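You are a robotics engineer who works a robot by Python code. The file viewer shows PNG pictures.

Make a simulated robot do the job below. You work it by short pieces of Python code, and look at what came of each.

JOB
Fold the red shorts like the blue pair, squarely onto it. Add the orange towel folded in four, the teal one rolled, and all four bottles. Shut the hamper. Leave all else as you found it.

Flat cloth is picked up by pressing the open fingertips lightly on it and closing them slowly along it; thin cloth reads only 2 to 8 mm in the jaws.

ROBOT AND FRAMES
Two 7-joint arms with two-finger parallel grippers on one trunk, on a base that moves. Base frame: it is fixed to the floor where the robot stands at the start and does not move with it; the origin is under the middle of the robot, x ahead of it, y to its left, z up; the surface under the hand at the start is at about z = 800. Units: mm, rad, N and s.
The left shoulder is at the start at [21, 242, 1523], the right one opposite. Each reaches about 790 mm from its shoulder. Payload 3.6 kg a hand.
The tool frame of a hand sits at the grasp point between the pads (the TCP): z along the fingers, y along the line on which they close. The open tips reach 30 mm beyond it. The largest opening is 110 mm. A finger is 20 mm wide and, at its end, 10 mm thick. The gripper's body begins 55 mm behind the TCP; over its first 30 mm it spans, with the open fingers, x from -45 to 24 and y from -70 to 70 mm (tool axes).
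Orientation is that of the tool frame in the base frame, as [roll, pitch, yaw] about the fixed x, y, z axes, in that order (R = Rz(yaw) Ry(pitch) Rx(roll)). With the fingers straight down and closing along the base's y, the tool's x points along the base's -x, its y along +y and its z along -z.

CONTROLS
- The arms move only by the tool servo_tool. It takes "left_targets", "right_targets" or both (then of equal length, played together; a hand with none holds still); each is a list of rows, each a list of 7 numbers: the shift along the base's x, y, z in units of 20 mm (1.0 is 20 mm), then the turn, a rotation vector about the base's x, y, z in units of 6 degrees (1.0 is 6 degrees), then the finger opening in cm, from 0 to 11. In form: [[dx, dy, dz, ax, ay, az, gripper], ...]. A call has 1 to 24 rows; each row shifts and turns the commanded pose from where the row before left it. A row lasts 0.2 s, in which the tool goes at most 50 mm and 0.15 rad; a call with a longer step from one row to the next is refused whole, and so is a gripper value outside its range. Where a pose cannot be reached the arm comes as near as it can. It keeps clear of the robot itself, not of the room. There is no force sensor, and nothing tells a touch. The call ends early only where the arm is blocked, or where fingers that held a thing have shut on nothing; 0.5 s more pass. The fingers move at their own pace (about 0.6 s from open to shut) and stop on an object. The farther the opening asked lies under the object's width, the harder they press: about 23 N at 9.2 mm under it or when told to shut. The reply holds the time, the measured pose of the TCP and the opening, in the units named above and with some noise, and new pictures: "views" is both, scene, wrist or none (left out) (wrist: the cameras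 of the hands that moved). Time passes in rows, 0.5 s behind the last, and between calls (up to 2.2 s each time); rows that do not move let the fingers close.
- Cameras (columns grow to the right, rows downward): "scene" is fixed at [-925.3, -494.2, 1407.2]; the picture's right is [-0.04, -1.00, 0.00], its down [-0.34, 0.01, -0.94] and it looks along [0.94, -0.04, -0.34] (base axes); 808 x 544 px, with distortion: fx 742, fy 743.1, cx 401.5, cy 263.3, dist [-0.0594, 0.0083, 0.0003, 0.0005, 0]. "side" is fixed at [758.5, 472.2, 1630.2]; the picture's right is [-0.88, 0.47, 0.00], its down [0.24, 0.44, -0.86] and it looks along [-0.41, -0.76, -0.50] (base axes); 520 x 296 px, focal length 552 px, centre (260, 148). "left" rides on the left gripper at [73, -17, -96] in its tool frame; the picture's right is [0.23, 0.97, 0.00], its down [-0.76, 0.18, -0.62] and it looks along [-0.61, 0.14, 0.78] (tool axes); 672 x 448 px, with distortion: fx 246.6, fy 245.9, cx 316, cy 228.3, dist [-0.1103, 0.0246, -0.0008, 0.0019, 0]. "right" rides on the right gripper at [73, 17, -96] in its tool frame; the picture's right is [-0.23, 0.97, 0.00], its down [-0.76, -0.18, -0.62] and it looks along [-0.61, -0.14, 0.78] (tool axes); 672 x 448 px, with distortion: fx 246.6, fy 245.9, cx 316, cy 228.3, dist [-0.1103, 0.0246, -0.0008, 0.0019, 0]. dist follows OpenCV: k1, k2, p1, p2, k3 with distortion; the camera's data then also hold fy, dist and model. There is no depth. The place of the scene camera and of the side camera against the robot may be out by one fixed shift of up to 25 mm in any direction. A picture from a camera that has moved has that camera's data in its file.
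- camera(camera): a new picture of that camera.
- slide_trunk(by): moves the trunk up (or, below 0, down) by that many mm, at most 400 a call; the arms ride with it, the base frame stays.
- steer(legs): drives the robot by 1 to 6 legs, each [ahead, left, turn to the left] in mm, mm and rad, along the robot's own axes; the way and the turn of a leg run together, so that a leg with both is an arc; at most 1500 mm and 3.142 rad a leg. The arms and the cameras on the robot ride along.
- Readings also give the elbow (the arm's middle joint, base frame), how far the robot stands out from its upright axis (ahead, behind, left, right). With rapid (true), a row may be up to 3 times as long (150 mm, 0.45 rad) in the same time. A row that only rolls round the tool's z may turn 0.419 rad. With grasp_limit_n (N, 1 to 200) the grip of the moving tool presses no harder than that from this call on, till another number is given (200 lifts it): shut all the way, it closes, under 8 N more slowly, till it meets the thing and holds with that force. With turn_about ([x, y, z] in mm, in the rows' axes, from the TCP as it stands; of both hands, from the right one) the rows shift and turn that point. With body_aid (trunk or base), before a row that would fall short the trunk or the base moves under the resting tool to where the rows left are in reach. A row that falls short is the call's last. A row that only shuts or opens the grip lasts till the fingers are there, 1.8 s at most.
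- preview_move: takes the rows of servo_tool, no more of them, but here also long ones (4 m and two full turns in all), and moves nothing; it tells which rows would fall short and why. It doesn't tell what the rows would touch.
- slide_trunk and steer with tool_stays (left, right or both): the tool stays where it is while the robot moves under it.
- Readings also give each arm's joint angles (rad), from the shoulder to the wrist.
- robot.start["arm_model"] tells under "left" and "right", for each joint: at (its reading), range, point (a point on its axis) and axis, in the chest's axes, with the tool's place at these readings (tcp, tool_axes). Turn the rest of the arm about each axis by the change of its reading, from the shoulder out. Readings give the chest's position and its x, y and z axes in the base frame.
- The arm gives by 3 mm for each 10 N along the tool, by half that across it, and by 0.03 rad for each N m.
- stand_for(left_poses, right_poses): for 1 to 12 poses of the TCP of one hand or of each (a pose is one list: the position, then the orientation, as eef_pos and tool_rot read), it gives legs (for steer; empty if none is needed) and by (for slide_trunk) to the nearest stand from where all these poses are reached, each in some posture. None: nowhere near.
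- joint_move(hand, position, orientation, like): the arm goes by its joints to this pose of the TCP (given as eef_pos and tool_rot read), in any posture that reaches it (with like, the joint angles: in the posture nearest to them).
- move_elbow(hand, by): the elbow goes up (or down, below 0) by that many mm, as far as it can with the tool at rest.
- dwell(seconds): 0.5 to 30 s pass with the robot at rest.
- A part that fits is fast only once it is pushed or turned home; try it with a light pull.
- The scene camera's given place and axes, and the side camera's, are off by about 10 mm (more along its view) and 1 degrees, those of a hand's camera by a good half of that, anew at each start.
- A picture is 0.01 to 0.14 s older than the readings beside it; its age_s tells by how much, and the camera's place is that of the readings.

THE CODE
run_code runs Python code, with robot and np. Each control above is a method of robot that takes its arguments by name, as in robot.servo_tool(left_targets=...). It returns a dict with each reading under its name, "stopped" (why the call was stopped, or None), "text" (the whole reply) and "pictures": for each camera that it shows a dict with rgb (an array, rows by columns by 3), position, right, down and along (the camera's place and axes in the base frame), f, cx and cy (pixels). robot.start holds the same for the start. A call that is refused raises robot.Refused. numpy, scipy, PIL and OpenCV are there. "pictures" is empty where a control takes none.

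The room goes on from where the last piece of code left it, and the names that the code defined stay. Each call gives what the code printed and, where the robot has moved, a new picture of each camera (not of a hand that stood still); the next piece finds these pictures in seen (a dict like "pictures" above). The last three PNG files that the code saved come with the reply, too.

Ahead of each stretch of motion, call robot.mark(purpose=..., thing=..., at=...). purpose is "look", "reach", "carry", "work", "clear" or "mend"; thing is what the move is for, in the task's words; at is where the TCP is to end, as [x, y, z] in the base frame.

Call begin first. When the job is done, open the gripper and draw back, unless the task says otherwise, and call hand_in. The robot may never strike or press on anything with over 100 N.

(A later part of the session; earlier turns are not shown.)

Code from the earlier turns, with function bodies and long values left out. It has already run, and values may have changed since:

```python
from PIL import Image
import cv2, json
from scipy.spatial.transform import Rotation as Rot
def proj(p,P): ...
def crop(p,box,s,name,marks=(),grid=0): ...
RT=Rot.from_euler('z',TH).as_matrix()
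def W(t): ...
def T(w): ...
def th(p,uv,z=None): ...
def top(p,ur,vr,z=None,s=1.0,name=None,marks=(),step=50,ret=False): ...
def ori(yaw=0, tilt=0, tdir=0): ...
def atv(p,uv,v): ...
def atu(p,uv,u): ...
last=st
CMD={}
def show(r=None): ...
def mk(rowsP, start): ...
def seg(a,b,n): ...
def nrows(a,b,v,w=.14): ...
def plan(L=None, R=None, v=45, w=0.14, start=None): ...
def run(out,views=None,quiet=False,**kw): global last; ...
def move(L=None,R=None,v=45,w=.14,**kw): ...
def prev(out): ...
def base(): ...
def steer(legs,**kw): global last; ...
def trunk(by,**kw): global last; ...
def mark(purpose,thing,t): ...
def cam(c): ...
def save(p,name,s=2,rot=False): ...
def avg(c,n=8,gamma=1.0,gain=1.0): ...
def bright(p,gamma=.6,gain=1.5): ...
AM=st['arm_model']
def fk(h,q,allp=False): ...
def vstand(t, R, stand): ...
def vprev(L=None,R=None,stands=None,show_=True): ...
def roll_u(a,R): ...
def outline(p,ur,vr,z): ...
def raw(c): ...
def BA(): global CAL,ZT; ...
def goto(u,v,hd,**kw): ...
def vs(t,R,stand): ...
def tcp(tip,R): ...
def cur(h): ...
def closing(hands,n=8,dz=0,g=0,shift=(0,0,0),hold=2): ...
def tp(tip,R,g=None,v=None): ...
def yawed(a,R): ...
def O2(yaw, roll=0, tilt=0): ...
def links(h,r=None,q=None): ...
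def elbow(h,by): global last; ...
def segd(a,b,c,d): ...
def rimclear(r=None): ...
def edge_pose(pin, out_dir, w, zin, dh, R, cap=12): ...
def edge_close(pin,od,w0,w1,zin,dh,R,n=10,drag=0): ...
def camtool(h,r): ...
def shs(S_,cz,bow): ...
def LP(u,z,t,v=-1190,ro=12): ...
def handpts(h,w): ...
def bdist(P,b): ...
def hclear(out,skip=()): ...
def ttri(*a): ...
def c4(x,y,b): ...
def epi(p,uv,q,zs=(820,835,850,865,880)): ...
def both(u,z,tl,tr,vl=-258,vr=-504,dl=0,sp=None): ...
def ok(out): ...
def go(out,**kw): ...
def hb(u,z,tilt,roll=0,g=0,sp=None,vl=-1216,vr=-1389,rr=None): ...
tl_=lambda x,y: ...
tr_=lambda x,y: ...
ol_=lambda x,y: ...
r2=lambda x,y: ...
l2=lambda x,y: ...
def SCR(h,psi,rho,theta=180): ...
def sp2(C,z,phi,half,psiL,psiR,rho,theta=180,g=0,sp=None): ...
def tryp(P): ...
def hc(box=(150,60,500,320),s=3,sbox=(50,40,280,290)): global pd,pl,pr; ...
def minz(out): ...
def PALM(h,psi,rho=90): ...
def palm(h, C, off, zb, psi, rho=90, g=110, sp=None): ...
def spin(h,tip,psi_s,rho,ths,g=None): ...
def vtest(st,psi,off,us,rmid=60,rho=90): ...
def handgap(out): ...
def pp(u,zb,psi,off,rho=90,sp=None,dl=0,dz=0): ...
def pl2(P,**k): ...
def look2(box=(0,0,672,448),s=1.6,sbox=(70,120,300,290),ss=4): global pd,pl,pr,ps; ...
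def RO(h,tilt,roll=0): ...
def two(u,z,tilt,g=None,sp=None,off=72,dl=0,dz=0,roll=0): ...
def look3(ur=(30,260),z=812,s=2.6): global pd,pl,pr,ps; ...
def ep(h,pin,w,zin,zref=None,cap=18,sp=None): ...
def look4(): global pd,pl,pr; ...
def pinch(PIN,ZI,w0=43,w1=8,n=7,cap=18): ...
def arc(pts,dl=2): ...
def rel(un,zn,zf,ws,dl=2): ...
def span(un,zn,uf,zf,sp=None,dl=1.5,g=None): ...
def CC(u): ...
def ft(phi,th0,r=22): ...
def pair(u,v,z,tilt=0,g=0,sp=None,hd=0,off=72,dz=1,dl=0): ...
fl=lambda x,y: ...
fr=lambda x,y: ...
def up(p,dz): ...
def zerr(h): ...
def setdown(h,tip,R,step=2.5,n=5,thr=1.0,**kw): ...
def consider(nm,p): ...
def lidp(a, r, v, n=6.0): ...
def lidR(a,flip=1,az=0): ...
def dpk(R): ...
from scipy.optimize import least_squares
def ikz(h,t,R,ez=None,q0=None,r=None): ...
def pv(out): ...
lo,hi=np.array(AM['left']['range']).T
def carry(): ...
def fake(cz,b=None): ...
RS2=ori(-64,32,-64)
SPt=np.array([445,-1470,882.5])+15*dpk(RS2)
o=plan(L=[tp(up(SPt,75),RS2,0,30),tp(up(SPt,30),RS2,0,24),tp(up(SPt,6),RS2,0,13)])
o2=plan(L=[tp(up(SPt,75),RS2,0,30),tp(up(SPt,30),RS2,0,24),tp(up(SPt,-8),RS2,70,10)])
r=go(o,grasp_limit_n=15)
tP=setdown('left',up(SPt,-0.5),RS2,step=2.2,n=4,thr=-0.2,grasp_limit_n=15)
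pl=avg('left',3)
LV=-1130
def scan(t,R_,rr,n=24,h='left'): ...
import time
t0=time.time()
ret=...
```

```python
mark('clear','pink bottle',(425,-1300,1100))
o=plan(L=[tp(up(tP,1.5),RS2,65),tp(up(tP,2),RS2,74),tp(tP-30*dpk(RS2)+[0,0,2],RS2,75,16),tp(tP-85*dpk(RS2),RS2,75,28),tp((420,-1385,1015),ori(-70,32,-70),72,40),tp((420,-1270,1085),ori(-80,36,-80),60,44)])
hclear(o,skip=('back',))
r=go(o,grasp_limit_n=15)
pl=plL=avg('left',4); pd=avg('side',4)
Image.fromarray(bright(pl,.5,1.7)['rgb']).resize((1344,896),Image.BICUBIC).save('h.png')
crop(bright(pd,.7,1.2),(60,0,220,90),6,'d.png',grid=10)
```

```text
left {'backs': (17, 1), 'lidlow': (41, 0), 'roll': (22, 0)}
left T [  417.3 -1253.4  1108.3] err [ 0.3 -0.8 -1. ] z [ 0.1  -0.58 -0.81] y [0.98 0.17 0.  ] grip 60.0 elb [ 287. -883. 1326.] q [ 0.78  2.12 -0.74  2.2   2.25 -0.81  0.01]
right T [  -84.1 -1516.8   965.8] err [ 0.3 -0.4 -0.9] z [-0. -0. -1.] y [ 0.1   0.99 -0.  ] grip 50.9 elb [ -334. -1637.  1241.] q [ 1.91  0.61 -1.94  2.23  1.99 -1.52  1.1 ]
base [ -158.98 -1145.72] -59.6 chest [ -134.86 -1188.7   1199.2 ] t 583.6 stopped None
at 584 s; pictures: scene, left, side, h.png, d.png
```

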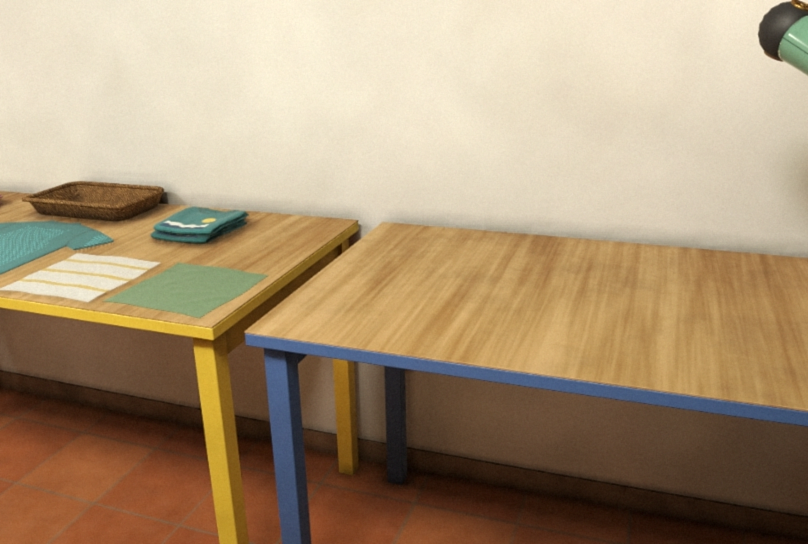

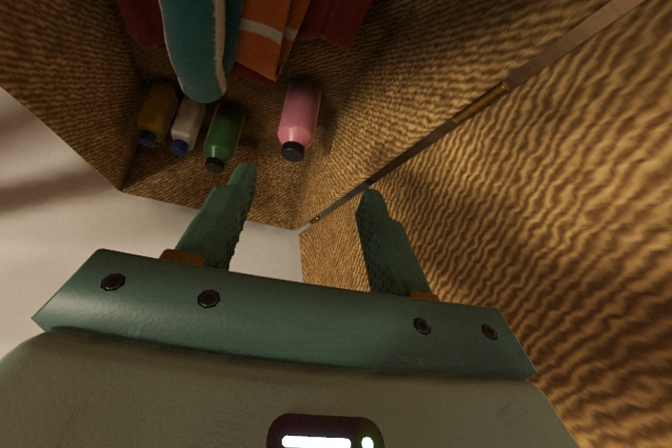

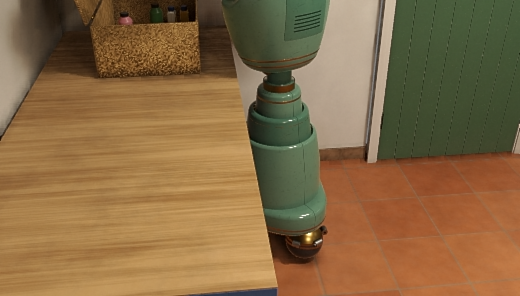

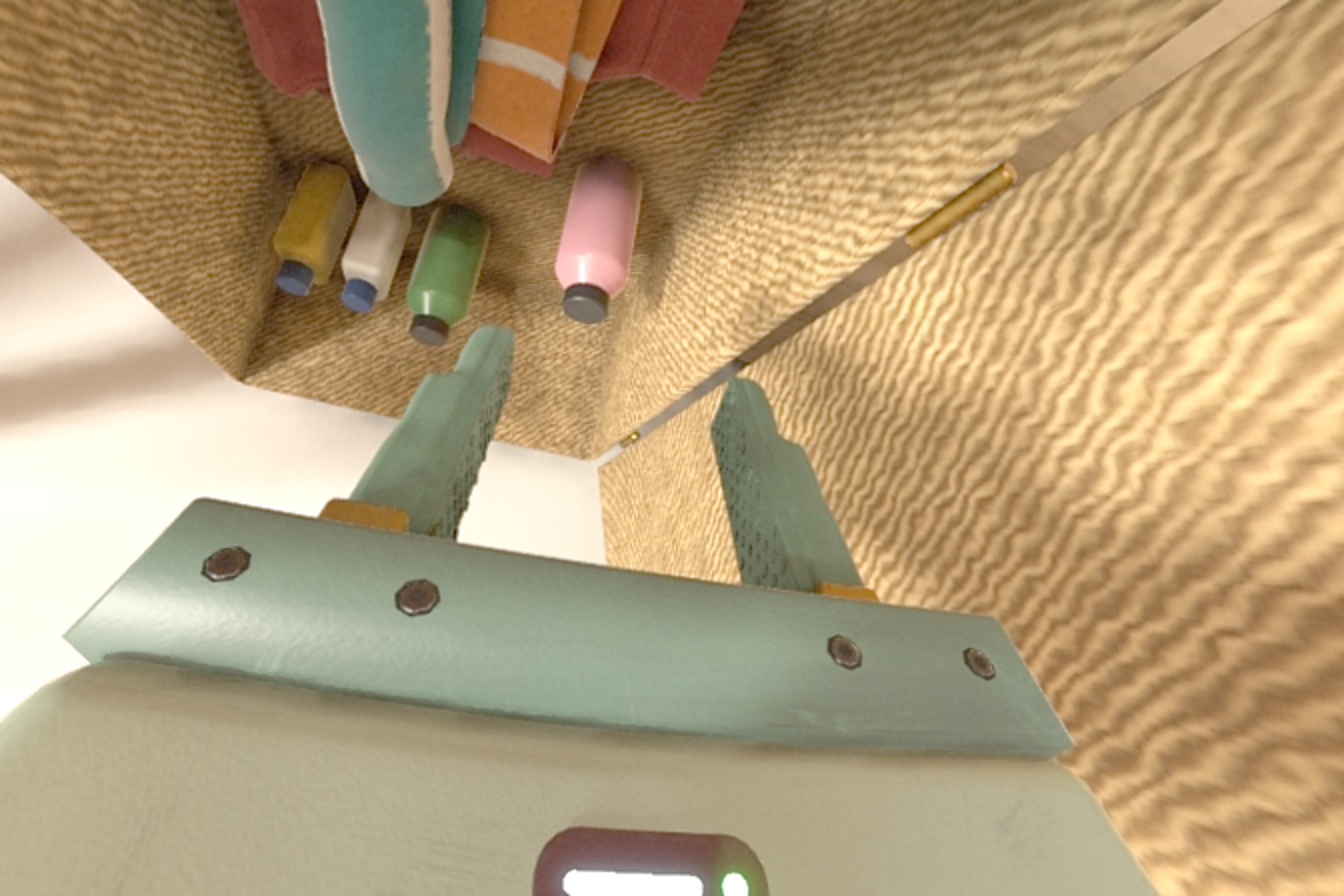

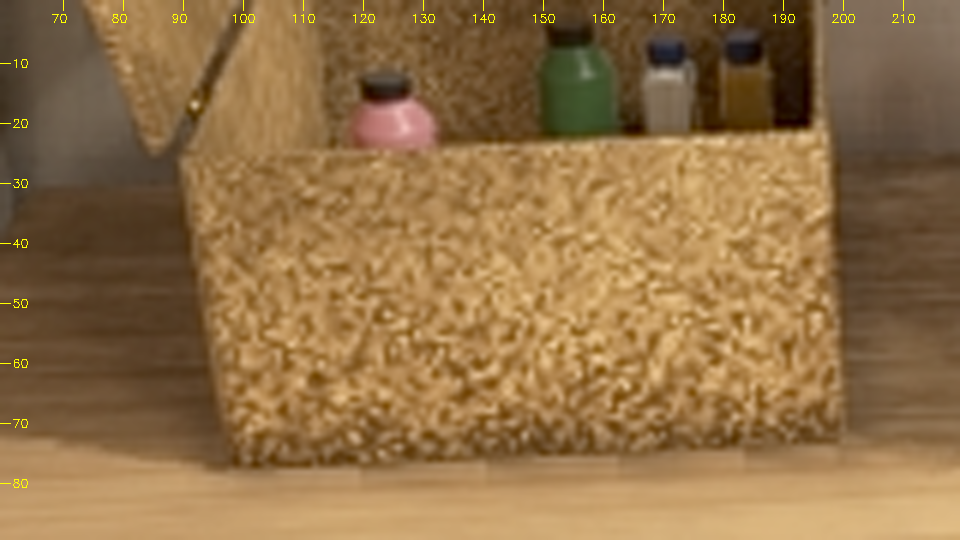

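```python
print('hinges',th(plL,[(504,88),(455,121),(316,219)],997))
print('rim far corners',th(plL,[(121,190),(299,230)],993))
print('lid right edge',atv(plL,[(299.5,234),(303,281)],-1688))
Rr,AZ=290,-28
rr=last
for a in(105,50,3):
    R_=lidR(a,1,AZ); so=scan(tcp(lidp(a,Rr,LV-22),R_),R_,rr,30)
    for q,e in sorted(so,key=lambda s:s[1][2]):
        if e[1]>-950: print('  ',a,q.round(2),e.round())
```

```text
hinges [[  526.71 -1218.49   997.  ]
 [  525.91 -1257.69   997.  ]
 [  527.65 -1566.66   997.  ]]
rim far corners [[  150.31 -1689.18   993.  ]
 [  529.35 -1682.01   993.  ]]
lid right edge [[  533.65 -1688.    1000.56]
 [  558.33 -1688.    1106.62]]
   105 [ 0.03  0.97  1.1   1.35 -1.06  1.33  1.93] [ 317. -945. 1040.]
   105 [-0.04  0.99  1.1   1.35 -0.97  1.29  1.9 ] [ 315. -934. 1046.]
   105 [ 2.64  2.04 -1.99  1.35 -0.45  1.17  1.64] [ 304. -885. 1095.]
   105 [-0.62  1.12  1.19  1.35 -2.84 -1.16 -0.93] [ 303. -877. 1109.]
   105 [ 2.35  1.99 -1.91  1.35 -0.19  1.17  1.48] [ 302. -869. 1127.]
   105 [-0.85  1.16  1.26  1.35 -0.14  1.17  1.44] [ 301. -867. 1134.]
   105 [ 2.22  1.98 -1.86  1.35 -0.08  1.18  1.4 ] [ 301. -864. 1142.]
   105 [-1.13  1.19  1.37  1.35 -2.41 -1.21 -1.18] [ 301. -860. 1164.]
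   105 [-1.13  1.19  1.37  1.35 -2.41 -1.21 -1.18] [ 301. -860. 1164.]
   105 [ 1.9   1.95 -1.73  1.35 -2.33 -1.24 -1.22] [ 301. -859. 1175.]
   105 [ 1.59  1.94 -1.59  1.35  0.3   1.32  1.09] [ 303. -859. 1206.]
   105 [ 1.45  1.94 -1.53  1.35  0.37  1.36  1.03] [ 304. -861. 1219.]
   105 [ 0.45  2.04 -1.15  1.35 -1.22 -1.85 -1.36] [ 322. -916. 1313.]
   105 [ 0.3   2.08 -1.12  1.35  0.79  1.98  0.53] [ 327. -934. 1326.]
   50 [-0.23  0.5   1.34  2.11 -1.04  1.62  1.11] [ 190. -922.  950.]
   50 [ 2.45  2.55 -1.83  2.11 -0.62  1.41  0.77] [ 169. -834. 1027.]
   50 [-0.79  0.62  1.31  2.11 -0.53  1.39  0.68] [ 167. -821. 1047.]
   50 [-0.84  0.63  1.32  2.11 -0.48  1.39  0.63] [ 166. -814. 1059.]
   50 [ 1.99  2.45 -1.8   2.11 -2.58 -1.4  -2.01] [ 168. -790. 1128.]
   50 [ 1.91  2.44 -1.79  2.11 -0.18  1.41  0.26] [ 170. -786. 1148.]
   50 [ 1.54  2.39 -1.72  2.11  0.01  1.54 -0.09] [ 184. -789. 1228.]
   50 [ 1.49  2.38 -1.71  2.11  0.03  1.56 -0.13] [ 187. -790. 1237.]
   50 [ 1.45  2.38 -1.71  2.11 -2.16 -1.58 -2.37] [ 189. -792. 1244.]
   50 [ 0.52  2.36 -1.48  2.11  0.08  2.24 -1.03] [ 255. -900. 1384.]
   50 [ 0.48  2.36 -1.47  2.11 -1.42 -2.28 -2.56] [ 258. -907. 1388.]
   3 [-0.43  0.11  1.16  2.16 -1.69  2.32 -0.42] [  57. -919.  931.]
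   3 [-0.47  0.12  1.14  2.16 -1.64  2.26 -0.41] [  57. -909.  938.]
   3 [-0.55  0.16  1.1   2.16 -1.54  2.14 -0.41] [  58. -887.  954.]
   3 [-0.84  0.33  0.96  2.16 -1.21  1.8  -0.5 ] [  77. -823. 1023.]
   3 [-0.86  0.35  0.96  2.16 -1.19  1.79 -0.51] [  79. -820. 1028.]
   3 [-0.97  0.42  0.92  2.16 -1.07  1.69 -0.57] [  93. -803. 1058.]
   3 [ 1.92  2.55 -2.27  2.16 -0.8   1.51 -0.78] [ 133. -782. 1126.]
   3 [ 1.62  2.35 -2.27  2.16 -0.5   1.42 -1.08] [ 188. -788. 1196.]
   3 [ 1.57  2.32 -2.26  2.16 -0.46  1.42 -1.13] [ 196. -791. 1205.]
   3 [ 0.81  2.05 -1.94  2.16 -2.31 -1.53  2.31] [ 293. -866. 1283.]
at 584 s; pictures: none, as the robot has not moved
```

```python
HG=np.array([526.5,997.]); LV=-1130
def liddist(P,a=105):
    a=np.radians(a); e=np.array([-np.cos(a),np.sin(a)]); nn=np.array([np.sin(a),np.cos(a)])
    d=P[:,[0,2]]-HG; L=np.c_[d@e,P[:,1],d@nn]
    return bdist(L,((0,382),(-1690,LV),(-2,14)))
Rpre=lidR(105,1,AZ); tpre=lidp(105,Rr,LV-22)-85*dpk(Rpre)
q1,e=ikz('left',tcp(tpre,Rpre),Rpre,1205,np.array([1.59,1.94,-1.59,1.35,.3,1.32,1.09])); print(q1.round(2),e,tpre.round())
q0=np.array(last['left_joint angles']); A=np.array(last['chest axes']).T; c=np.array(last['chest position'])
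for s in np.linspace(0,1,13):
    q=q0+(q1-q0)*s; p_,R_=fk('left',q); p_=A@p_+c; R_=A@R_
    P_=T(p_+handpts('left',60)@R_.T)
    print(round(s,2),T(p_).round(),(RT.T@R_)[:,2].round(2),'lid',round(float(liddist(P_))),'minz',round(P_[:,2].min()),'maxu',round(P_[:,0].max()),links('left',q=q)[3].round())
```

```text
[ 1.57  1.99 -1.74  1.19  0.22  1.65  0.97] 0.01543235550628368 [  597. -1077.  1237.]
0.0 [  417. -1253.  1109.] [ 0.1  -0.58 -0.81] lid 85 minz 1078 maxu 472 [ 287. -884. 1326.]
0.08 [  475. -1255.  1131.] [ 0.28 -0.68 -0.68] lid 33 minz 1103 maxu 523 [ 286. -877. 1317.]
0.17 [  527. -1246.  1157.] [ 0.43 -0.74 -0.52] lid -7 minz 1111 maxu 577 [ 285. -870. 1307.]
0.25 [  571. -1229.  1185.] [ 0.55 -0.76 -0.35] lid -8 minz 1114 maxu 622 [ 285. -865. 1297.]
0.33 [  605. -1207.  1211.] [ 0.62 -0.76 -0.17] lid -8 minz 1120 maxu 656 [ 284. -860. 1287.]
0.42 [  628. -1183.  1234.] [ 0.65 -0.76  0.  ] lid -8 minz 1126 maxu 679 [ 284. -856. 1276.]
0.5 [  642. -1158.  1252.] [ 0.64 -0.75  0.16] lid -7 minz 1126 maxu 692 [ 284. -853. 1266.]
0.58 [  646. -1135.  1263.] [ 0.6  -0.75  0.28] lid -8 minz 1125 maxu 696 [ 285. -850. 1255.]
0.67 [  643. -1114.  1268.] [ 0.52 -0.77  0.38] lid -7 minz 1121 maxu 694 [ 285. -848. 1245.]
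0.75 [  635. -1096.  1265.] [ 0.43 -0.79  0.44] lid -6 minz 1114 maxu 685 [ 286. -847. 1234.]
0.83 [  623. -1080.  1256.] [ 0.33 -0.82  0.47] lid 9 minz 1102 maxu 671 [ 288. -847. 1224.]
0.92 [  609. -1065.  1241.] [ 0.22 -0.85  0.47] lid 31 minz 1088 maxu 656 [ 289. -847. 1214.]
1.0 [  593. -1050.  1223.] [ 0.12 -0.88  0.45] lid 53 minz 1073 maxu 648 [ 291. -848. 1205.]
at 584 s; pictures: none, as the robot has not moved
```

```python
from scipy.interpolate import PchipInterpolator
Rpre=lidR(105,1,AZ); tpre=lidp(105,Rr,LV-22)-80*dpk(Rpre)
q1,e=ikz('left',tcp(tpre,Rpre),Rpre,1205,q1)
qa=np.array([0.95,2.2,-0.95,2.2,2.2,0.0,0.1]); qb=np.array([1.2,2.27,-1.3,2.15,1.55,0.65,0.4]); qc=np.array([1.45,2.22,-1.62,1.75,0.6,1.3,0.8]); qd=np.array([1.55,2.08,-1.74,1.38,0.27,1.62,0.95])
Q=PchipInterpolator([0,.25,.5,.75,.9,1],np.array([q0,qa,qb,qc,qd,q1]))
poses=[]
p0_,R0_=fk('left',q0); off=CMD['left'][0]-(A@p0_+c)
for s in np.linspace(0,1,21)[1:]:
    q=Q(s); p_,R_=fk('left',q); p_=A@p_+c+off*(1-s); R_=A@R_; poses.append((p_,R_,60-14*s))
    P_=T(p_+handpts('left',60)@R_.T); pp=poses[-2] if len(poses)>1 else CMD['left']
    print(round(s,2),T(p_).round(),(RT.T@R_)[:,2].round(2),'lid',round(float(liddist(P_))),'minz',round(P_[:,2].min()),'step',round(np.linalg.norm(p_-pp[0])),round(np.linalg.norm(Rot.from_matrix(R_@pp[1].T).as_rotvec()),3))
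print(pv({'left':poses}))
```

```text
0.05 [  425. -1266.  1128.] [ 0.14 -0.69 -0.71] lid 82 minz 1097 step 25 0.183
0.1 [  437. -1274.  1148.] [ 0.2  -0.77 -0.61] lid 75 minz 1116 step 24 0.183
0.15 [  451. -1276.  1168.] [ 0.26 -0.83 -0.49] lid 66 minz 1120 step 24 0.181
0.2 [  465. -1273.  1188.] [ 0.33 -0.86 -0.38] lid 56 minz 1126 step 25 0.177
0.25 [  480. -1265.  1206.] [ 0.41 -0.88 -0.26] lid 46 minz 1133 step 25 0.171
0.3 [  496. -1251.  1223.] [ 0.48 -0.87 -0.15] lid 35 minz 1140 step 26 0.152
0.35 [  509. -1233.  1237.] [ 0.54 -0.84 -0.04] lid 26 minz 1146 step 27 0.129
0.4 [  518. -1213.  1250.] [ 0.57 -0.82  0.07] lid 21 minz 1147 step 25 0.116
0.45 [  521. -1195.  1260.] [ 0.57 -0.8   0.17] lid 21 minz 1145 step 21 0.108
0.5 [  520. -1181.  1270.] [ 0.54 -0.79  0.28] lid 25 minz 1144 step 17 0.108
0.55 [  518. -1166.  1278.] [ 0.5  -0.78  0.38] lid 30 minz 1142 step 17 0.111
0.6 [  519. -1147.  1282.] [ 0.43 -0.78  0.46] lid 32 minz 1138 step 19 0.106
0.65 [  521. -1127.  1280.] [ 0.35 -0.79  0.51] lid 31 minz 1130 step 20 0.094
0.7 [  523. -1108.  1272.] [ 0.28 -0.81  0.52] lid 29 minz 1119 step 21 0.08
0.75 [  526. -1090.  1261.] [ 0.22 -0.82  0.52] lid 28 minz 1107 step 22 0.064
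0.8 [  533. -1073.  1248.] [ 0.16 -0.84  0.52] lid 31 minz 1094 step 22 0.066
0.85 [  543. -1062.  1234.] [ 0.11 -0.86  0.5 ] lid 36 minz 1081 step 21 0.067
0.9 [  559. -1055.  1226.] [ 0.1  -0.87  0.48] lid 42 minz 1075 step 19 0.03
0.95 [  578. -1054.  1225.] [ 0.11 -0.88  0.46] lid 45 minz 1074 step 18 0.034
1.0 [  594. -1055.  1226.] [ 0.12 -0.88  0.45] lid 49 minz 1076 step 17 0.027
every row is in reach
at 584 s; pictures: scene, side
```

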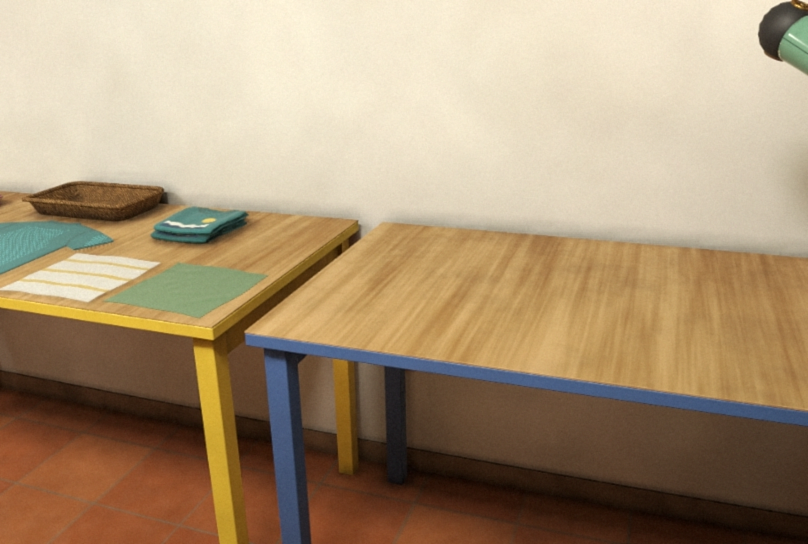

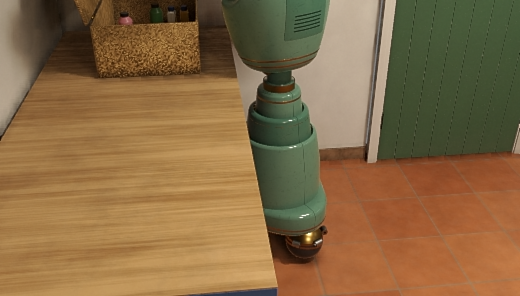

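```python
qa=np.array([0.85,2.14,-0.83,2.28,2.25,0.0,0.05]); qb=np.array([1.1,2.25,-1.2,2.28,1.75,0.7,0.35]); qc=np.array([1.42,2.29,-1.62,1.86,0.7,1.35,0.8]); qd=np.array([1.55,2.12,-1.76,1.42,0.27,1.66,0.95])
Q=PchipInterpolator([0,.25,.5,.75,.9,1],np.array([q0,qa,qb,qc,qd,q1]))
def pose_s(s):
    p_,R_=fk('left',Q(s)); return A@p_+c+off*(1-s),A@R_
ss=np.linspace(0,1,201); PS=[pose_s(s) for s in ss]
cost=np.r_[0,np.cumsum([max(np.linalg.norm(b[0]-a[0])/34,np.linalg.norm(Rot.from_matrix(b[1]@a[1].T).as_rotvec())/.135) for a,b in zip(PS,PS[1:])])]
n=int(np.ceil(cost[-1])); poses=[]
for s in np.interp(np.linspace(0,cost[-1],n+1)[1:],cost,ss):
    p_,R_=pose_s(s); poses.append((p_,R_,60-14*s)); P_=T(p_+handpts('left',60)@R_.T); pp=poses[-2] if len(poses)>1 else CMD['left']
    print(round(s,2),T(p_).round(),(RT.T@R_)[:,2].round(2),'lid',round(float(liddist(P_))),'step',round(np.linalg.norm(p_-pp[0])),round(np.linalg.norm(Rot.from_matrix(R_@pp[1].T).as_rotvec()),3))
print(pv({'left':poses}))
```

```text
0.04 [  412. -1271.  1121.] [ 0.1  -0.67 -0.74] lid 94 step 22 0.132
0.08 [  409. -1286.  1134.] [ 0.11 -0.75 -0.66] lid 100 step 20 0.133
0.12 [  409. -1297.  1148.] [ 0.13 -0.81 -0.57] lid 103 step 18 0.133
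0.17 [  411. -1305.  1162.] [ 0.16 -0.86 -0.48] lid 104 step 17 0.133
0.21 [  417. -1310.  1178.] [ 0.2  -0.9  -0.39] lid 102 step 17 0.133
0.25 [  426. -1310.  1193.] [ 0.25 -0.92 -0.29] lid 97 step 18 0.133
0.29 [  439. -1306.  1209.] [ 0.31 -0.93 -0.2 ] lid 88 step 21 0.133
0.33 [  455. -1294.  1223.] [ 0.38 -0.92 -0.11] lid 76 step 25 0.133
0.38 [  469. -1275.  1238.] [ 0.44 -0.9  -0.  ] lid 66 step 28 0.133
0.43 [  479. -1252.  1252.] [ 0.49 -0.87  0.11] lid 59 step 29 0.133
0.48 [  483. -1230.  1265.] [ 0.51 -0.83  0.23] lid 59 step 26 0.132
0.54 [  484. -1208.  1278.] [ 0.49 -0.8   0.35] lid 62 step 25 0.132
0.59 [  490. -1179.  1289.] [ 0.45 -0.76  0.47] lid 61 step 32 0.13
0.64 [  495. -1146.  1294.] [ 0.38 -0.74  0.55] lid 58 step 33 0.114
0.69 [  499. -1113.  1288.] [ 0.3  -0.75  0.59] lid 55 step 33 0.096
0.75 [  503. -1082.  1276.] [ 0.23 -0.77  0.59] lid 55 step 33 0.077
0.8 [  512. -1058.  1257.] [ 0.16 -0.8   0.57] lid 57 step 33 0.082
0.87 [  531. -1047.  1232.] [ 0.09 -0.85  0.53] lid 52 step 33 0.094
0.93 [  562. -1045.  1223.] [ 0.1  -0.87  0.48] lid 52 step 33 0.062
1.0 [  594. -1055.  1226.] [ 0.12 -0.88  0.45] lid 49 step 33 0.071
every row is in reach
at 584 s; pictures: scene, side
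```

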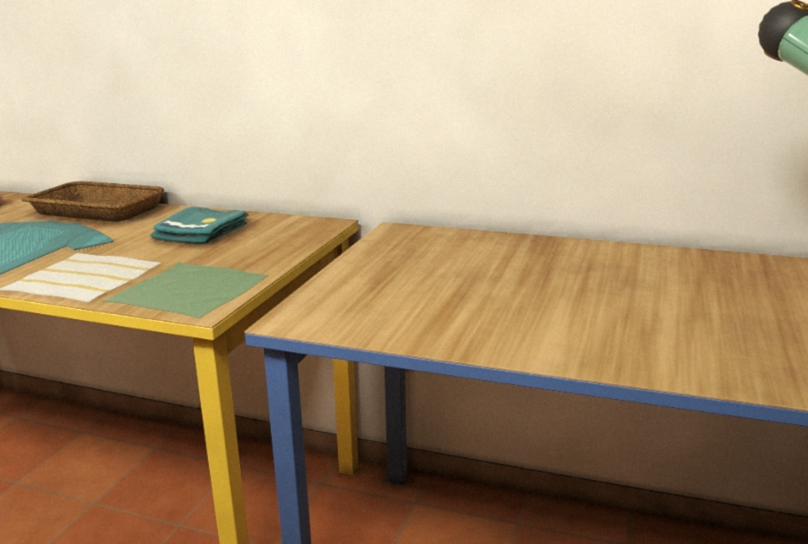

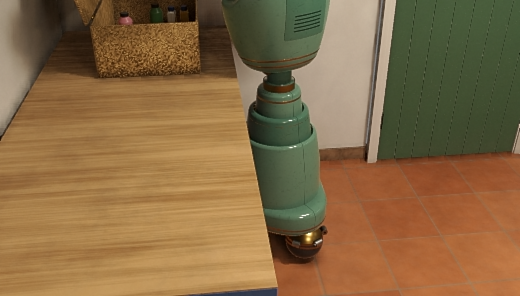

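```python
mark('reach','hamper lid',tcp(lidp(105,Rr,LV-22),Rpre))
r=go({'left':poses},grasp_limit_n=15)
pl=plM=avg('left',4); pd=avg('side',4)
E=np.array([lidp(105,r_,LV,n_) for r_ in(150,220,290,376) for n_ in(0,12)])
crop(bright(pl,.65,1.2),(0,0,672,448),2,'h.png',grid=40,marks=proj(pl,W(E)))
print(links('left').round())
```

```text
left T [  594.9 -1055.   1224.1] err [ 0.9 -0.1 -1.6] z [ 0.12 -0.88  0.46] y [ 0.97 -0.   -0.26] grip 45.0 elb [ 294. -852. 1211.] q [ 1.5   1.97 -1.72  1.19  0.26  1.67  0.94]
right T [  -83.9 -1516.8   965.8] err [ 0.5 -0.4 -0.9] z [-0. -0. -1.] y [ 0.11  0.99 -0.  ] grip 50.9 elb [ -334. -1637.  1241.] q [ 1.91  0.61 -1.93  2.23  2.   -1.52  1.1 ]
base [ -158.98 -1145.72] -59.6 chest [ -134.54 -1188.68  1198.7 ] t 588.4 stopped None
[[   26. -1118.  1196.]
 [   85. -1084.  1196.]
 [  141. -1009.  1204.]
 [  295.  -852.  1211.]
 [  389.  -844.  1192.]
 [  573.  -887.  1138.]
 [  579.  -936.  1163.]
 [  595. -1055.  1224.]]
at 588 s; pictures: scene, left, side, h.png
```

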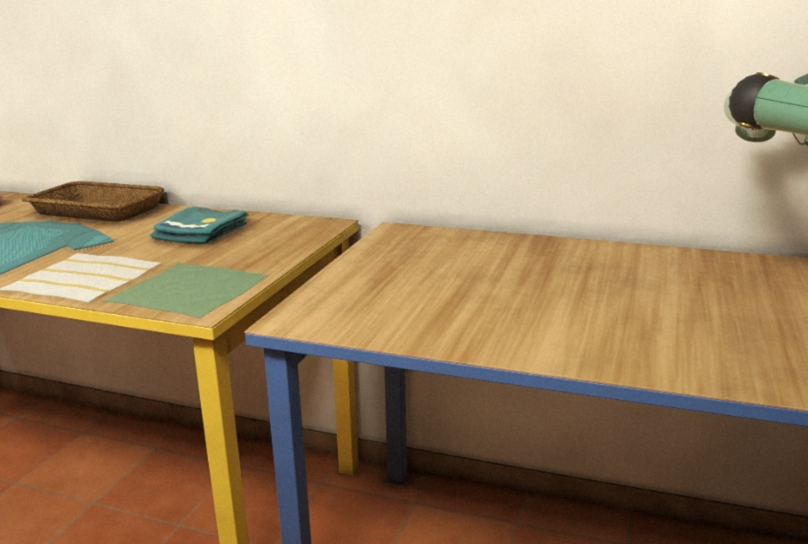

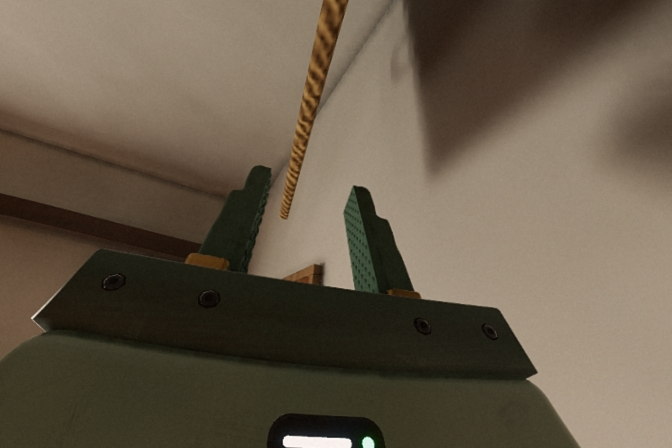

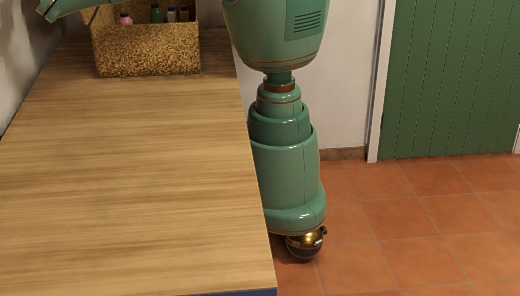

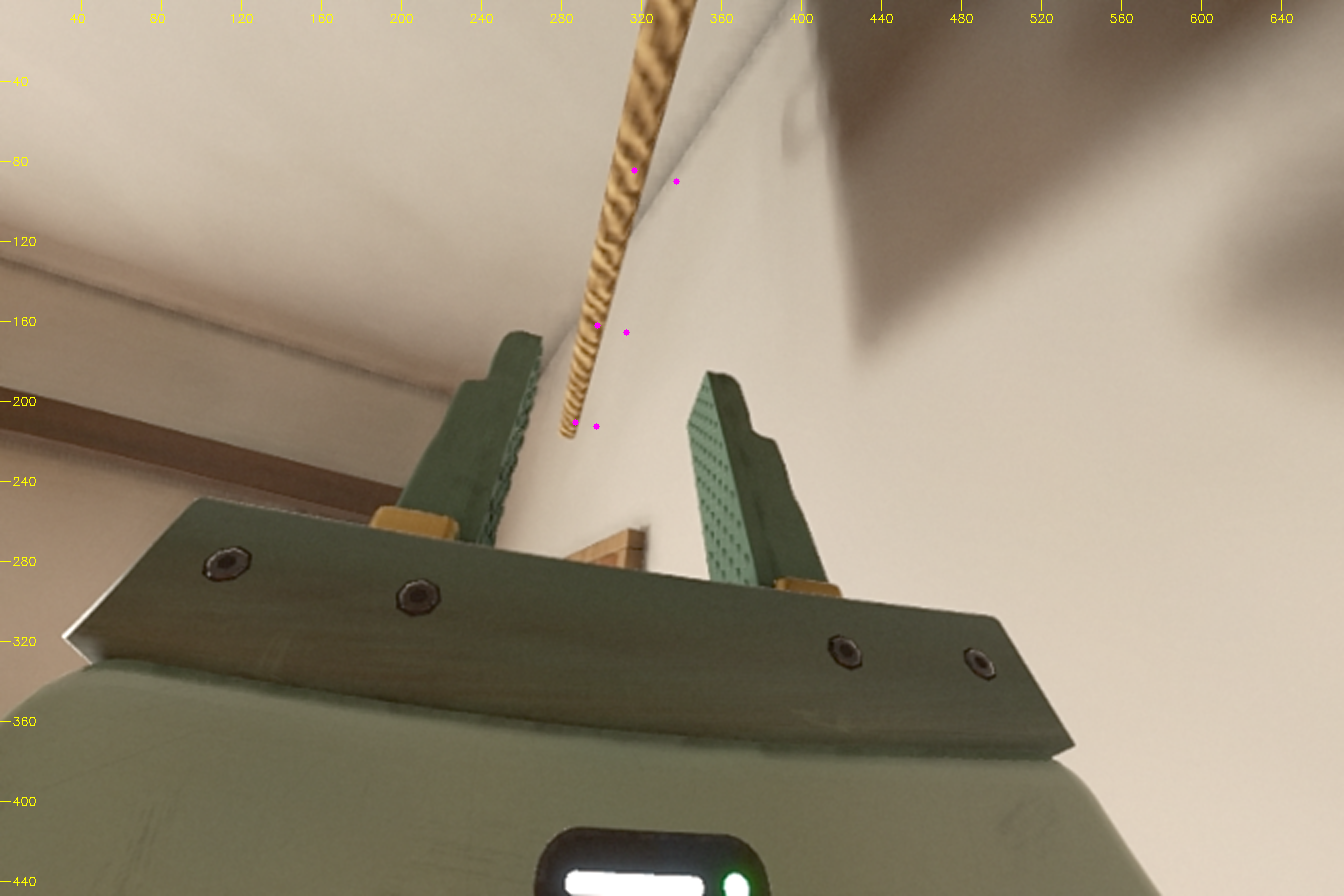

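```python
g=pl['f32']; sat=(g[...,0]-g[...,2])/(g.sum(2)+1)
def rn(P,a=105):
    a=np.radians(a); e=np.array([-np.cos(a),np.sin(a)]); nn=np.array([np.sin(a),np.cos(a)]); d=np.atleast_2d(P)[:,[0,2]]-HG; return np.c_[d@e,d@nn]
print('cam',T(pl['position']),rn(T(pl['position'])),'tip',rn(T(last['left_eef_pos'])+30*dpk(Rpre)))
for y in(5,30,60,90,120,150,180,205,214):
    xs=np.where(sat[y,270:370]>.5*(np.median(sat[y,270:370])+np.percentile(sat[y,270:370],96)))[0]+270
    x0,x1=xs.min()-.5,xs.max()+.5
    print(y,x0,x1,[rn(atv(pl,[(x0,y),(x1,y)],v)).round(1).tolist() for v in(-1130,)])
for v in(-1122,-1130,-1138): print(v,'top',rn(atv(pl,[(283.5,219)],v)).round(1))
crop(bright(pl,.65,1.2),(250,0,390,240),4,'h.png',grid=10)
print('fingers',[rn(atv(pl,[p],T(last['left_eef_pos'])[1]-31)).round(1) for p in((271,168),(353,186))])
```

```text
cam [  555.19 -1005.23  1126.47] [[132.48  -5.8 ]] tip [[251.16   7.31]]
5 321.5 345.5 [[[182.1, -6.3], [179.6, 3.4]]]
30 316.5 338.5 [[[192.4, -6.3], [189.8, 3.4]]]
60 310.5 330.5 [[[207.1, -6.2], [204.4, 3.5]]]
90 304.5 321.5 [[[225.0, -6.1], [222.3, 3.1]]]
120 300.5 313.5 [[[247.2, -4.9], [244.7, 3.1]]]
150 291.5 305.5 [[[277.2, -7.0], [273.9, 3.1]]]
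180 285.5 297.5 [[[317.8, -7.4], [314.0, 2.9]]]
205 280.5 290.5 [[[365.9, -8.1], [361.7, 2.2]]]
214 278.5 367.5 [[[388.2, -8.6], [348.8, 82.8]]]
-1122 top [[382.   -2.1]]
-1130 top [[399.1  -1.8]]
-1138 top [[416.2  -1.6]]
fingers [array([[243.8, -15.7]]), array([[244.5,  31.1]])]
at 588 s; pictures: h.png
```

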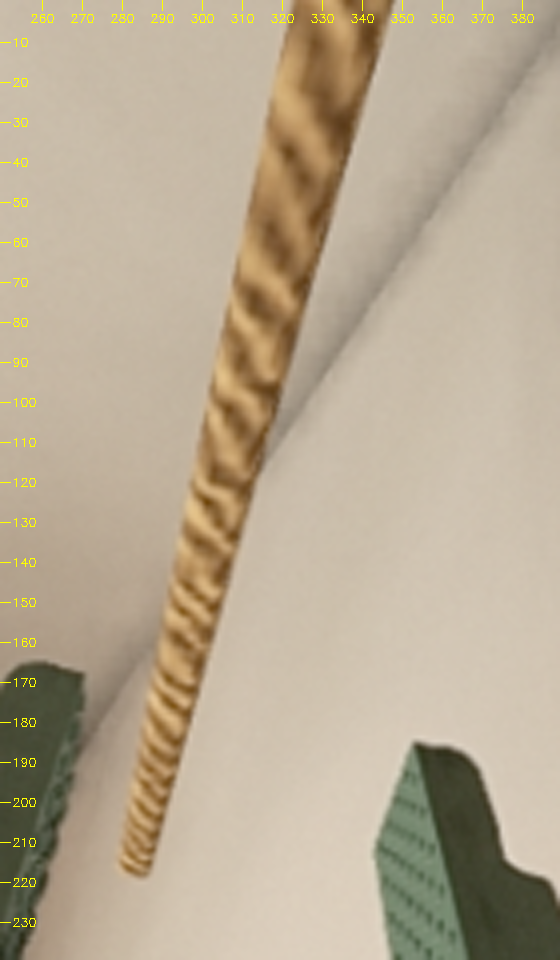

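```python
HG=np.array([520.5,998.]); NM=4.2; LT=-1152; A0=104.7
print('check n',rn(np.array([[0,0,0]])+lidp(105,290,0,0))[0])
def lw(a,g=17,v=LT,r_=Rr,sp=None,dn=0): return tp(lidp(a,r_,v,NM+dn),lidR(a,1,AZ),g,sp)
tg=lidp(A0,Rr,LT,NM); Rl=lidR(A0,1,AZ); print(tg)
o=plan(L=[tp(tg-45*dpk(Rl),Rl,44,22),tp(tg,Rl,40,16),tp(tg,Rl,28),tp(tg,Rl,19)])
mark('reach','hamper lid',tcp(tg,Rl))
r=go(o,grasp_limit_n=10)
pl=plN=avg('left',4)
crop(bright(pl,.65,1.2),(180,0,460,300),3,'h.png',grid=20)
arc_=plan(L=[lw(a) for a in np.linspace(A0,3,25)[1:]]); print(len(arc_['left']),pv(arc_))
```

```text
check n [290.  -0.]
[  598.15 -1152.    1277.44]
left T [  595.1 -1126.5  1262.3] err [ 0.5 -1.  -1.5] z [ 0.11 -0.88  0.45] y [ 0.97 -0.   -0.25] grip 20.1 elb [ 303. -860. 1217.] q [ 1.48  1.94 -1.53  1.35  0.35  1.35  1.04]
right T [  -84.1 -1516.6   965.9] err [ 0.3 -0.2 -0.8] z [-0. -0. -1.] y [ 0.11  0.99 -0.  ] grip 50.9 elb [ -334. -1637.  1241.] q [ 1.91  0.61 -1.94  2.23  1.99 -1.52  1.1 ]
base [ -158.98 -1145.72] -59.6 chest [ -134.84 -1188.47  1199.2 ] t 591.7 stopped None
24 every row is in reach
at 592 s; pictures: scene, left, side, h.png
```

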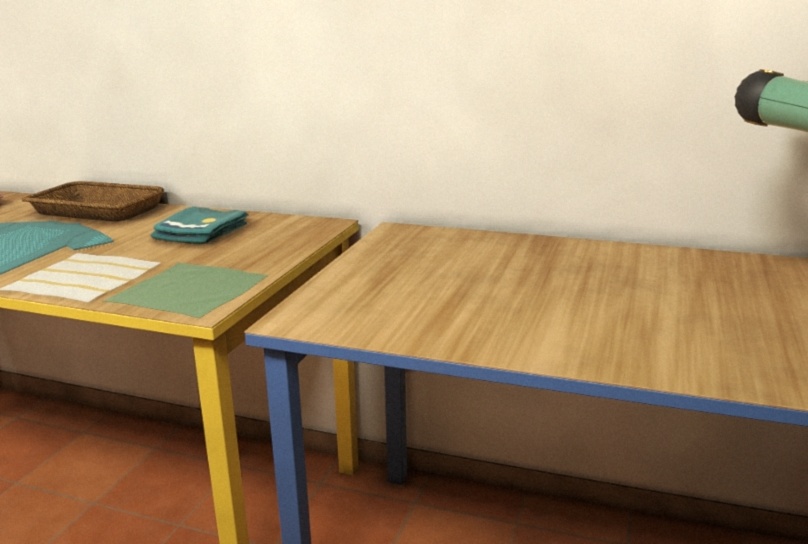

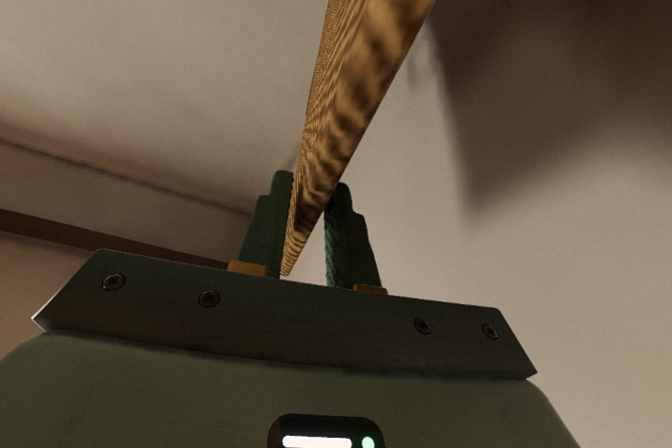

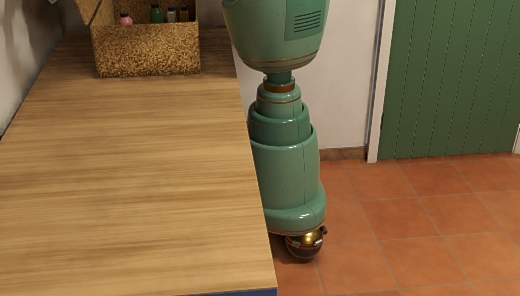

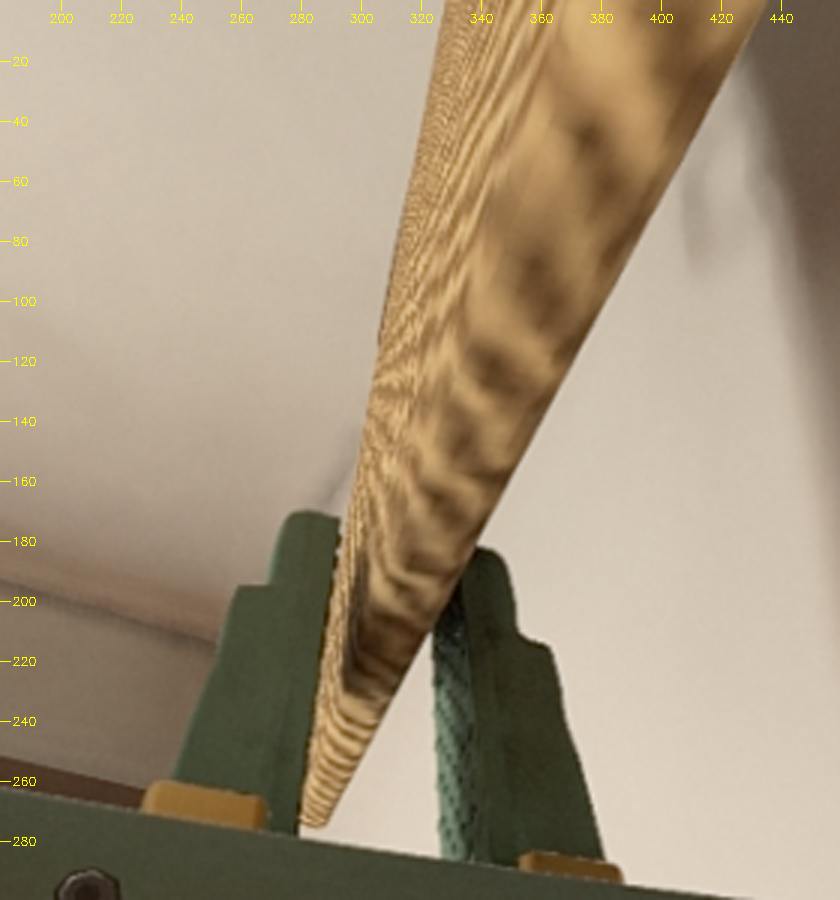

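```python
X,e=ttri((plM,(283.5,219)),(plN,(284.5,276))); print(X,e,rn(X,A0))
for v in(-1118,-1124,-1130,-1136): print(v,rn(atv(plN,[(436,0),(388,90),(338,180),(289,272)],v),A0).round(1).tolist())
print('ref outer',rn(atv(plM,[(345.5,5),(321.5,90),(297.5,180)],-1124),A0).round(1).tolist())
print(T(plN['position']))
```

```text
[  624.  -1124.1  1371.3] [0.7, 0.7] [[387.34   5.38]]
-1118 [[181.7, 6.2], [196.2, 6.3], [226.0, 5.7], [344.5, 4.9]]
-1124 [[183.4, 8.3], [200.0, 8.4], [234.1, 7.8], [369.7, 6.8]]
-1130 [[185.1, 10.4], [203.7, 10.5], [242.2, 9.8], [394.9, 8.7]]
-1136 [[186.8, 12.5], [207.5, 12.6], [250.3, 11.8], [420.1, 10.6]]
ref outer [[177.8, 10.0], [218.6, 9.9], [305.8, 10.1]]
[  555.65 -1076.52  1164.59]
at 592 s; pictures: none, as the robot has not moved
```

```python
pd0=avg('side',4)
mark('work','hamper lid',tcp(lidp(5,Rr,LT,NM),lidR(5,1,AZ)))
o=plan(L=[lw(a,19) for a in(103.2,101,98.5,95.5)])
r=go(o,grasp_limit_n=10)
pl=avg('left',3); pd=avg('side',4)
crop(bright(pl,.65,1.2),(180,0,460,300),2,'h.png',grid=20)
a_=cv2.resize(bright(pd0,.7,1.2)['rgb'][0:90,60:220],None,fx=5,fy=5,interpolation=cv2.INTER_CUBIC); b_=cv2.resize(bright(pd,.7,1.2)['rgb'][0:90,60:220],None,fx=5,fy=5,interpolation=cv2.INTER_CUBIC)
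Image.fromarray(np.vstack([a_,b_])).save('d.png')
```

```text
left T [  551.5 -1126.8  1270.8] err [ 0.4 -1.3 -1.4] z [ 0.05 -0.88  0.47] y [ 0.99  0.   -0.1 ] grip 20.1 elb [ 280. -840. 1218.] q [ 1.52  2.04 -1.54  1.52  0.34  1.34  0.88]
right T [  -84.  -1516.6   965.9] err [ 0.4 -0.2 -0.8] z [-0. -0. -1.] y [ 0.11  0.99 -0.  ] grip 50.9 elb [ -334. -1637.  1241.] q [ 1.91  0.61 -1.94  2.23  1.99 -1.52  1.1 ]
base [ -158.98 -1145.72] -59.6 chest [ -134.74 -1188.44  1199.2 ] t 593.0 stopped None
at 593 s; pictures: scene, left, side, h.png, d.png
```

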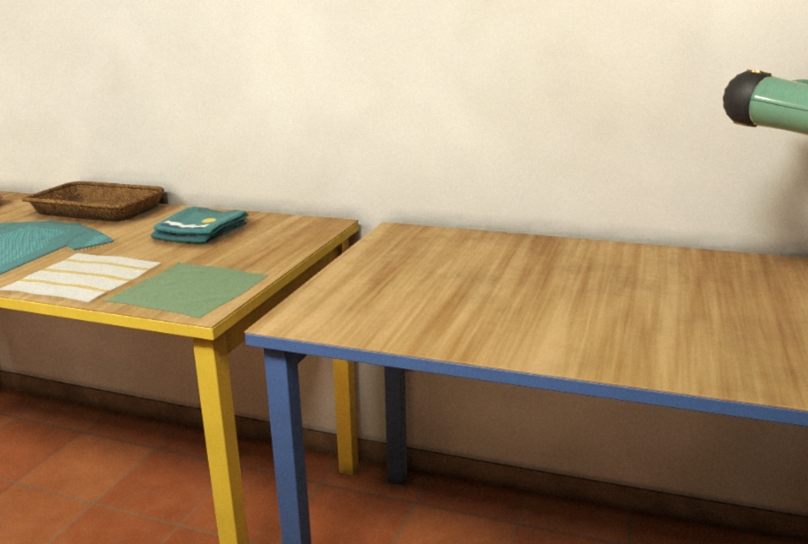

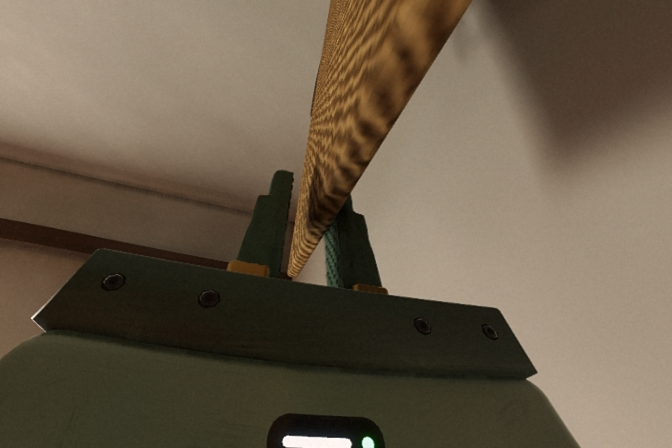

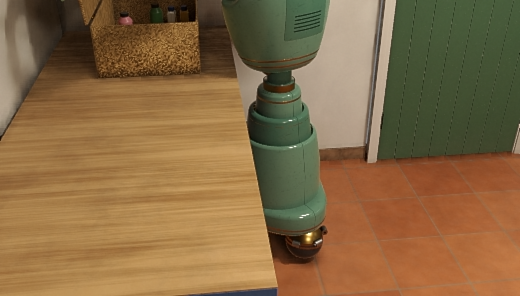

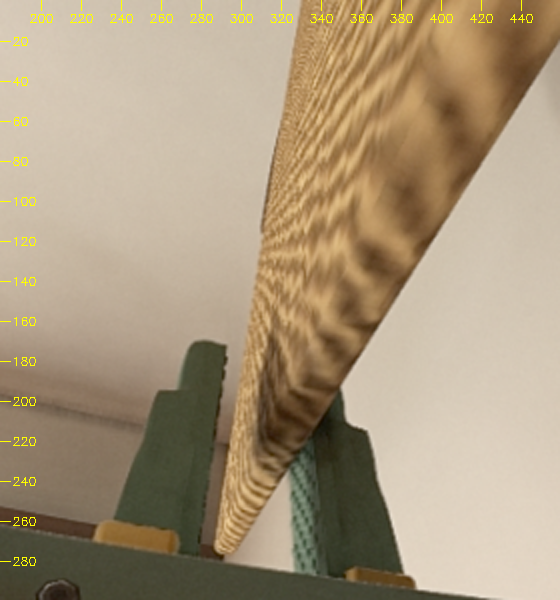

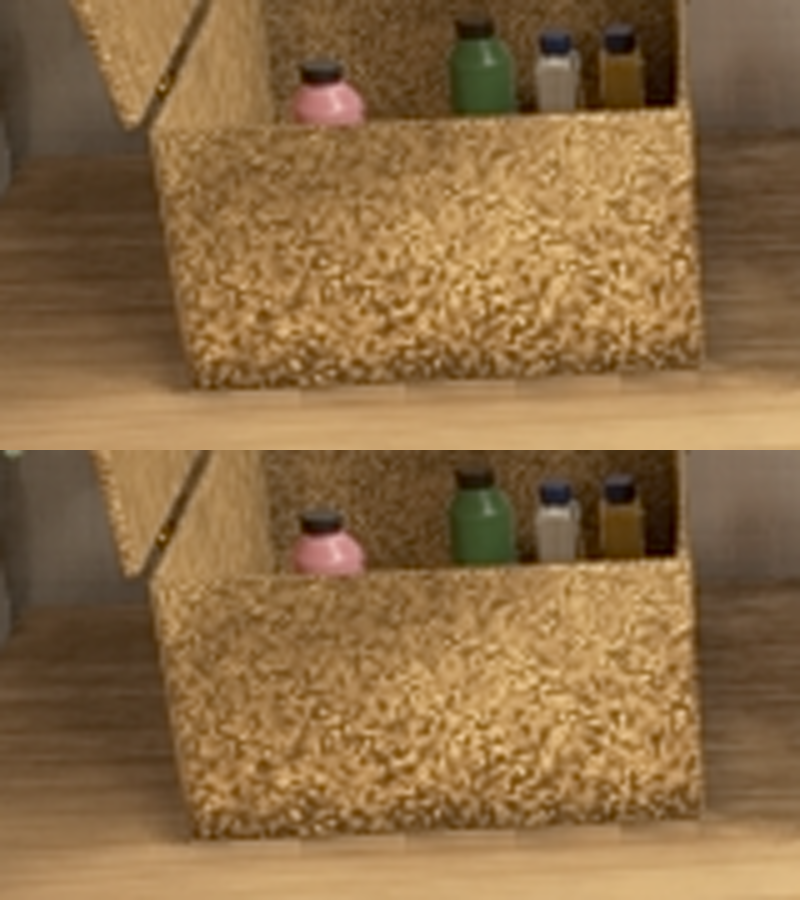

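```python
angs=list(np.linspace(91.5,16,16))+[12.5,9.5,7.5]
o=plan(L=[lw(a,19) for a in angs]); print(len(o['left']))
r=go(o,grasp_limit_n=10)
pl=plO=avg('left',4); pd=avg('side',6); pr=avg('right',3)
Image.fromarray(np.vstack([bright(pl,.6,1.3)['rgb'],bright(pr,.55,1.3)['rgb']])).save('h.png')
crop(bright(pd,.7,1.2),(70,0,230,90),7,'d.png',grid=10)
print(links('left').round())
```

```text
19
left T [  248.2 -1126.6  1036.5] err [ 0.7 -1.1 -1.7] z [-0.46 -0.88  0.06] y [ 0.13 -0.    0.99] grip 20.7 elb [ 181. -786. 1199.] q [ 1.61  2.37 -2.21  2.18 -0.48  1.45 -0.98]
right T [  -84.1 -1516.7   966. ] err [ 0.3 -0.3 -0.7] z [-0. -0. -1.] y [ 0.11  0.99 -0.  ] grip 50.9 elb [ -334. -1637.  1241.] q [ 1.91  0.61 -1.94  2.23  1.99 -1.52  1.1 ]
base [ -158.98 -1145.72] -59.6 chest [ -134.87 -1188.38  1199.5 ] t 597.2 stopped None
[[   25. -1118.  1197.]
 [   84. -1084.  1197.]
 [  107.  -993.  1203.]
 [  182.  -786.  1199.]
 [  243.  -827.  1137.]
 [  336.  -958.  1025.]
 [  311. -1006.  1028.]
 [  248. -1126.  1036.]]
at 597 s; pictures: scene, left, side, h.png, d.png
```

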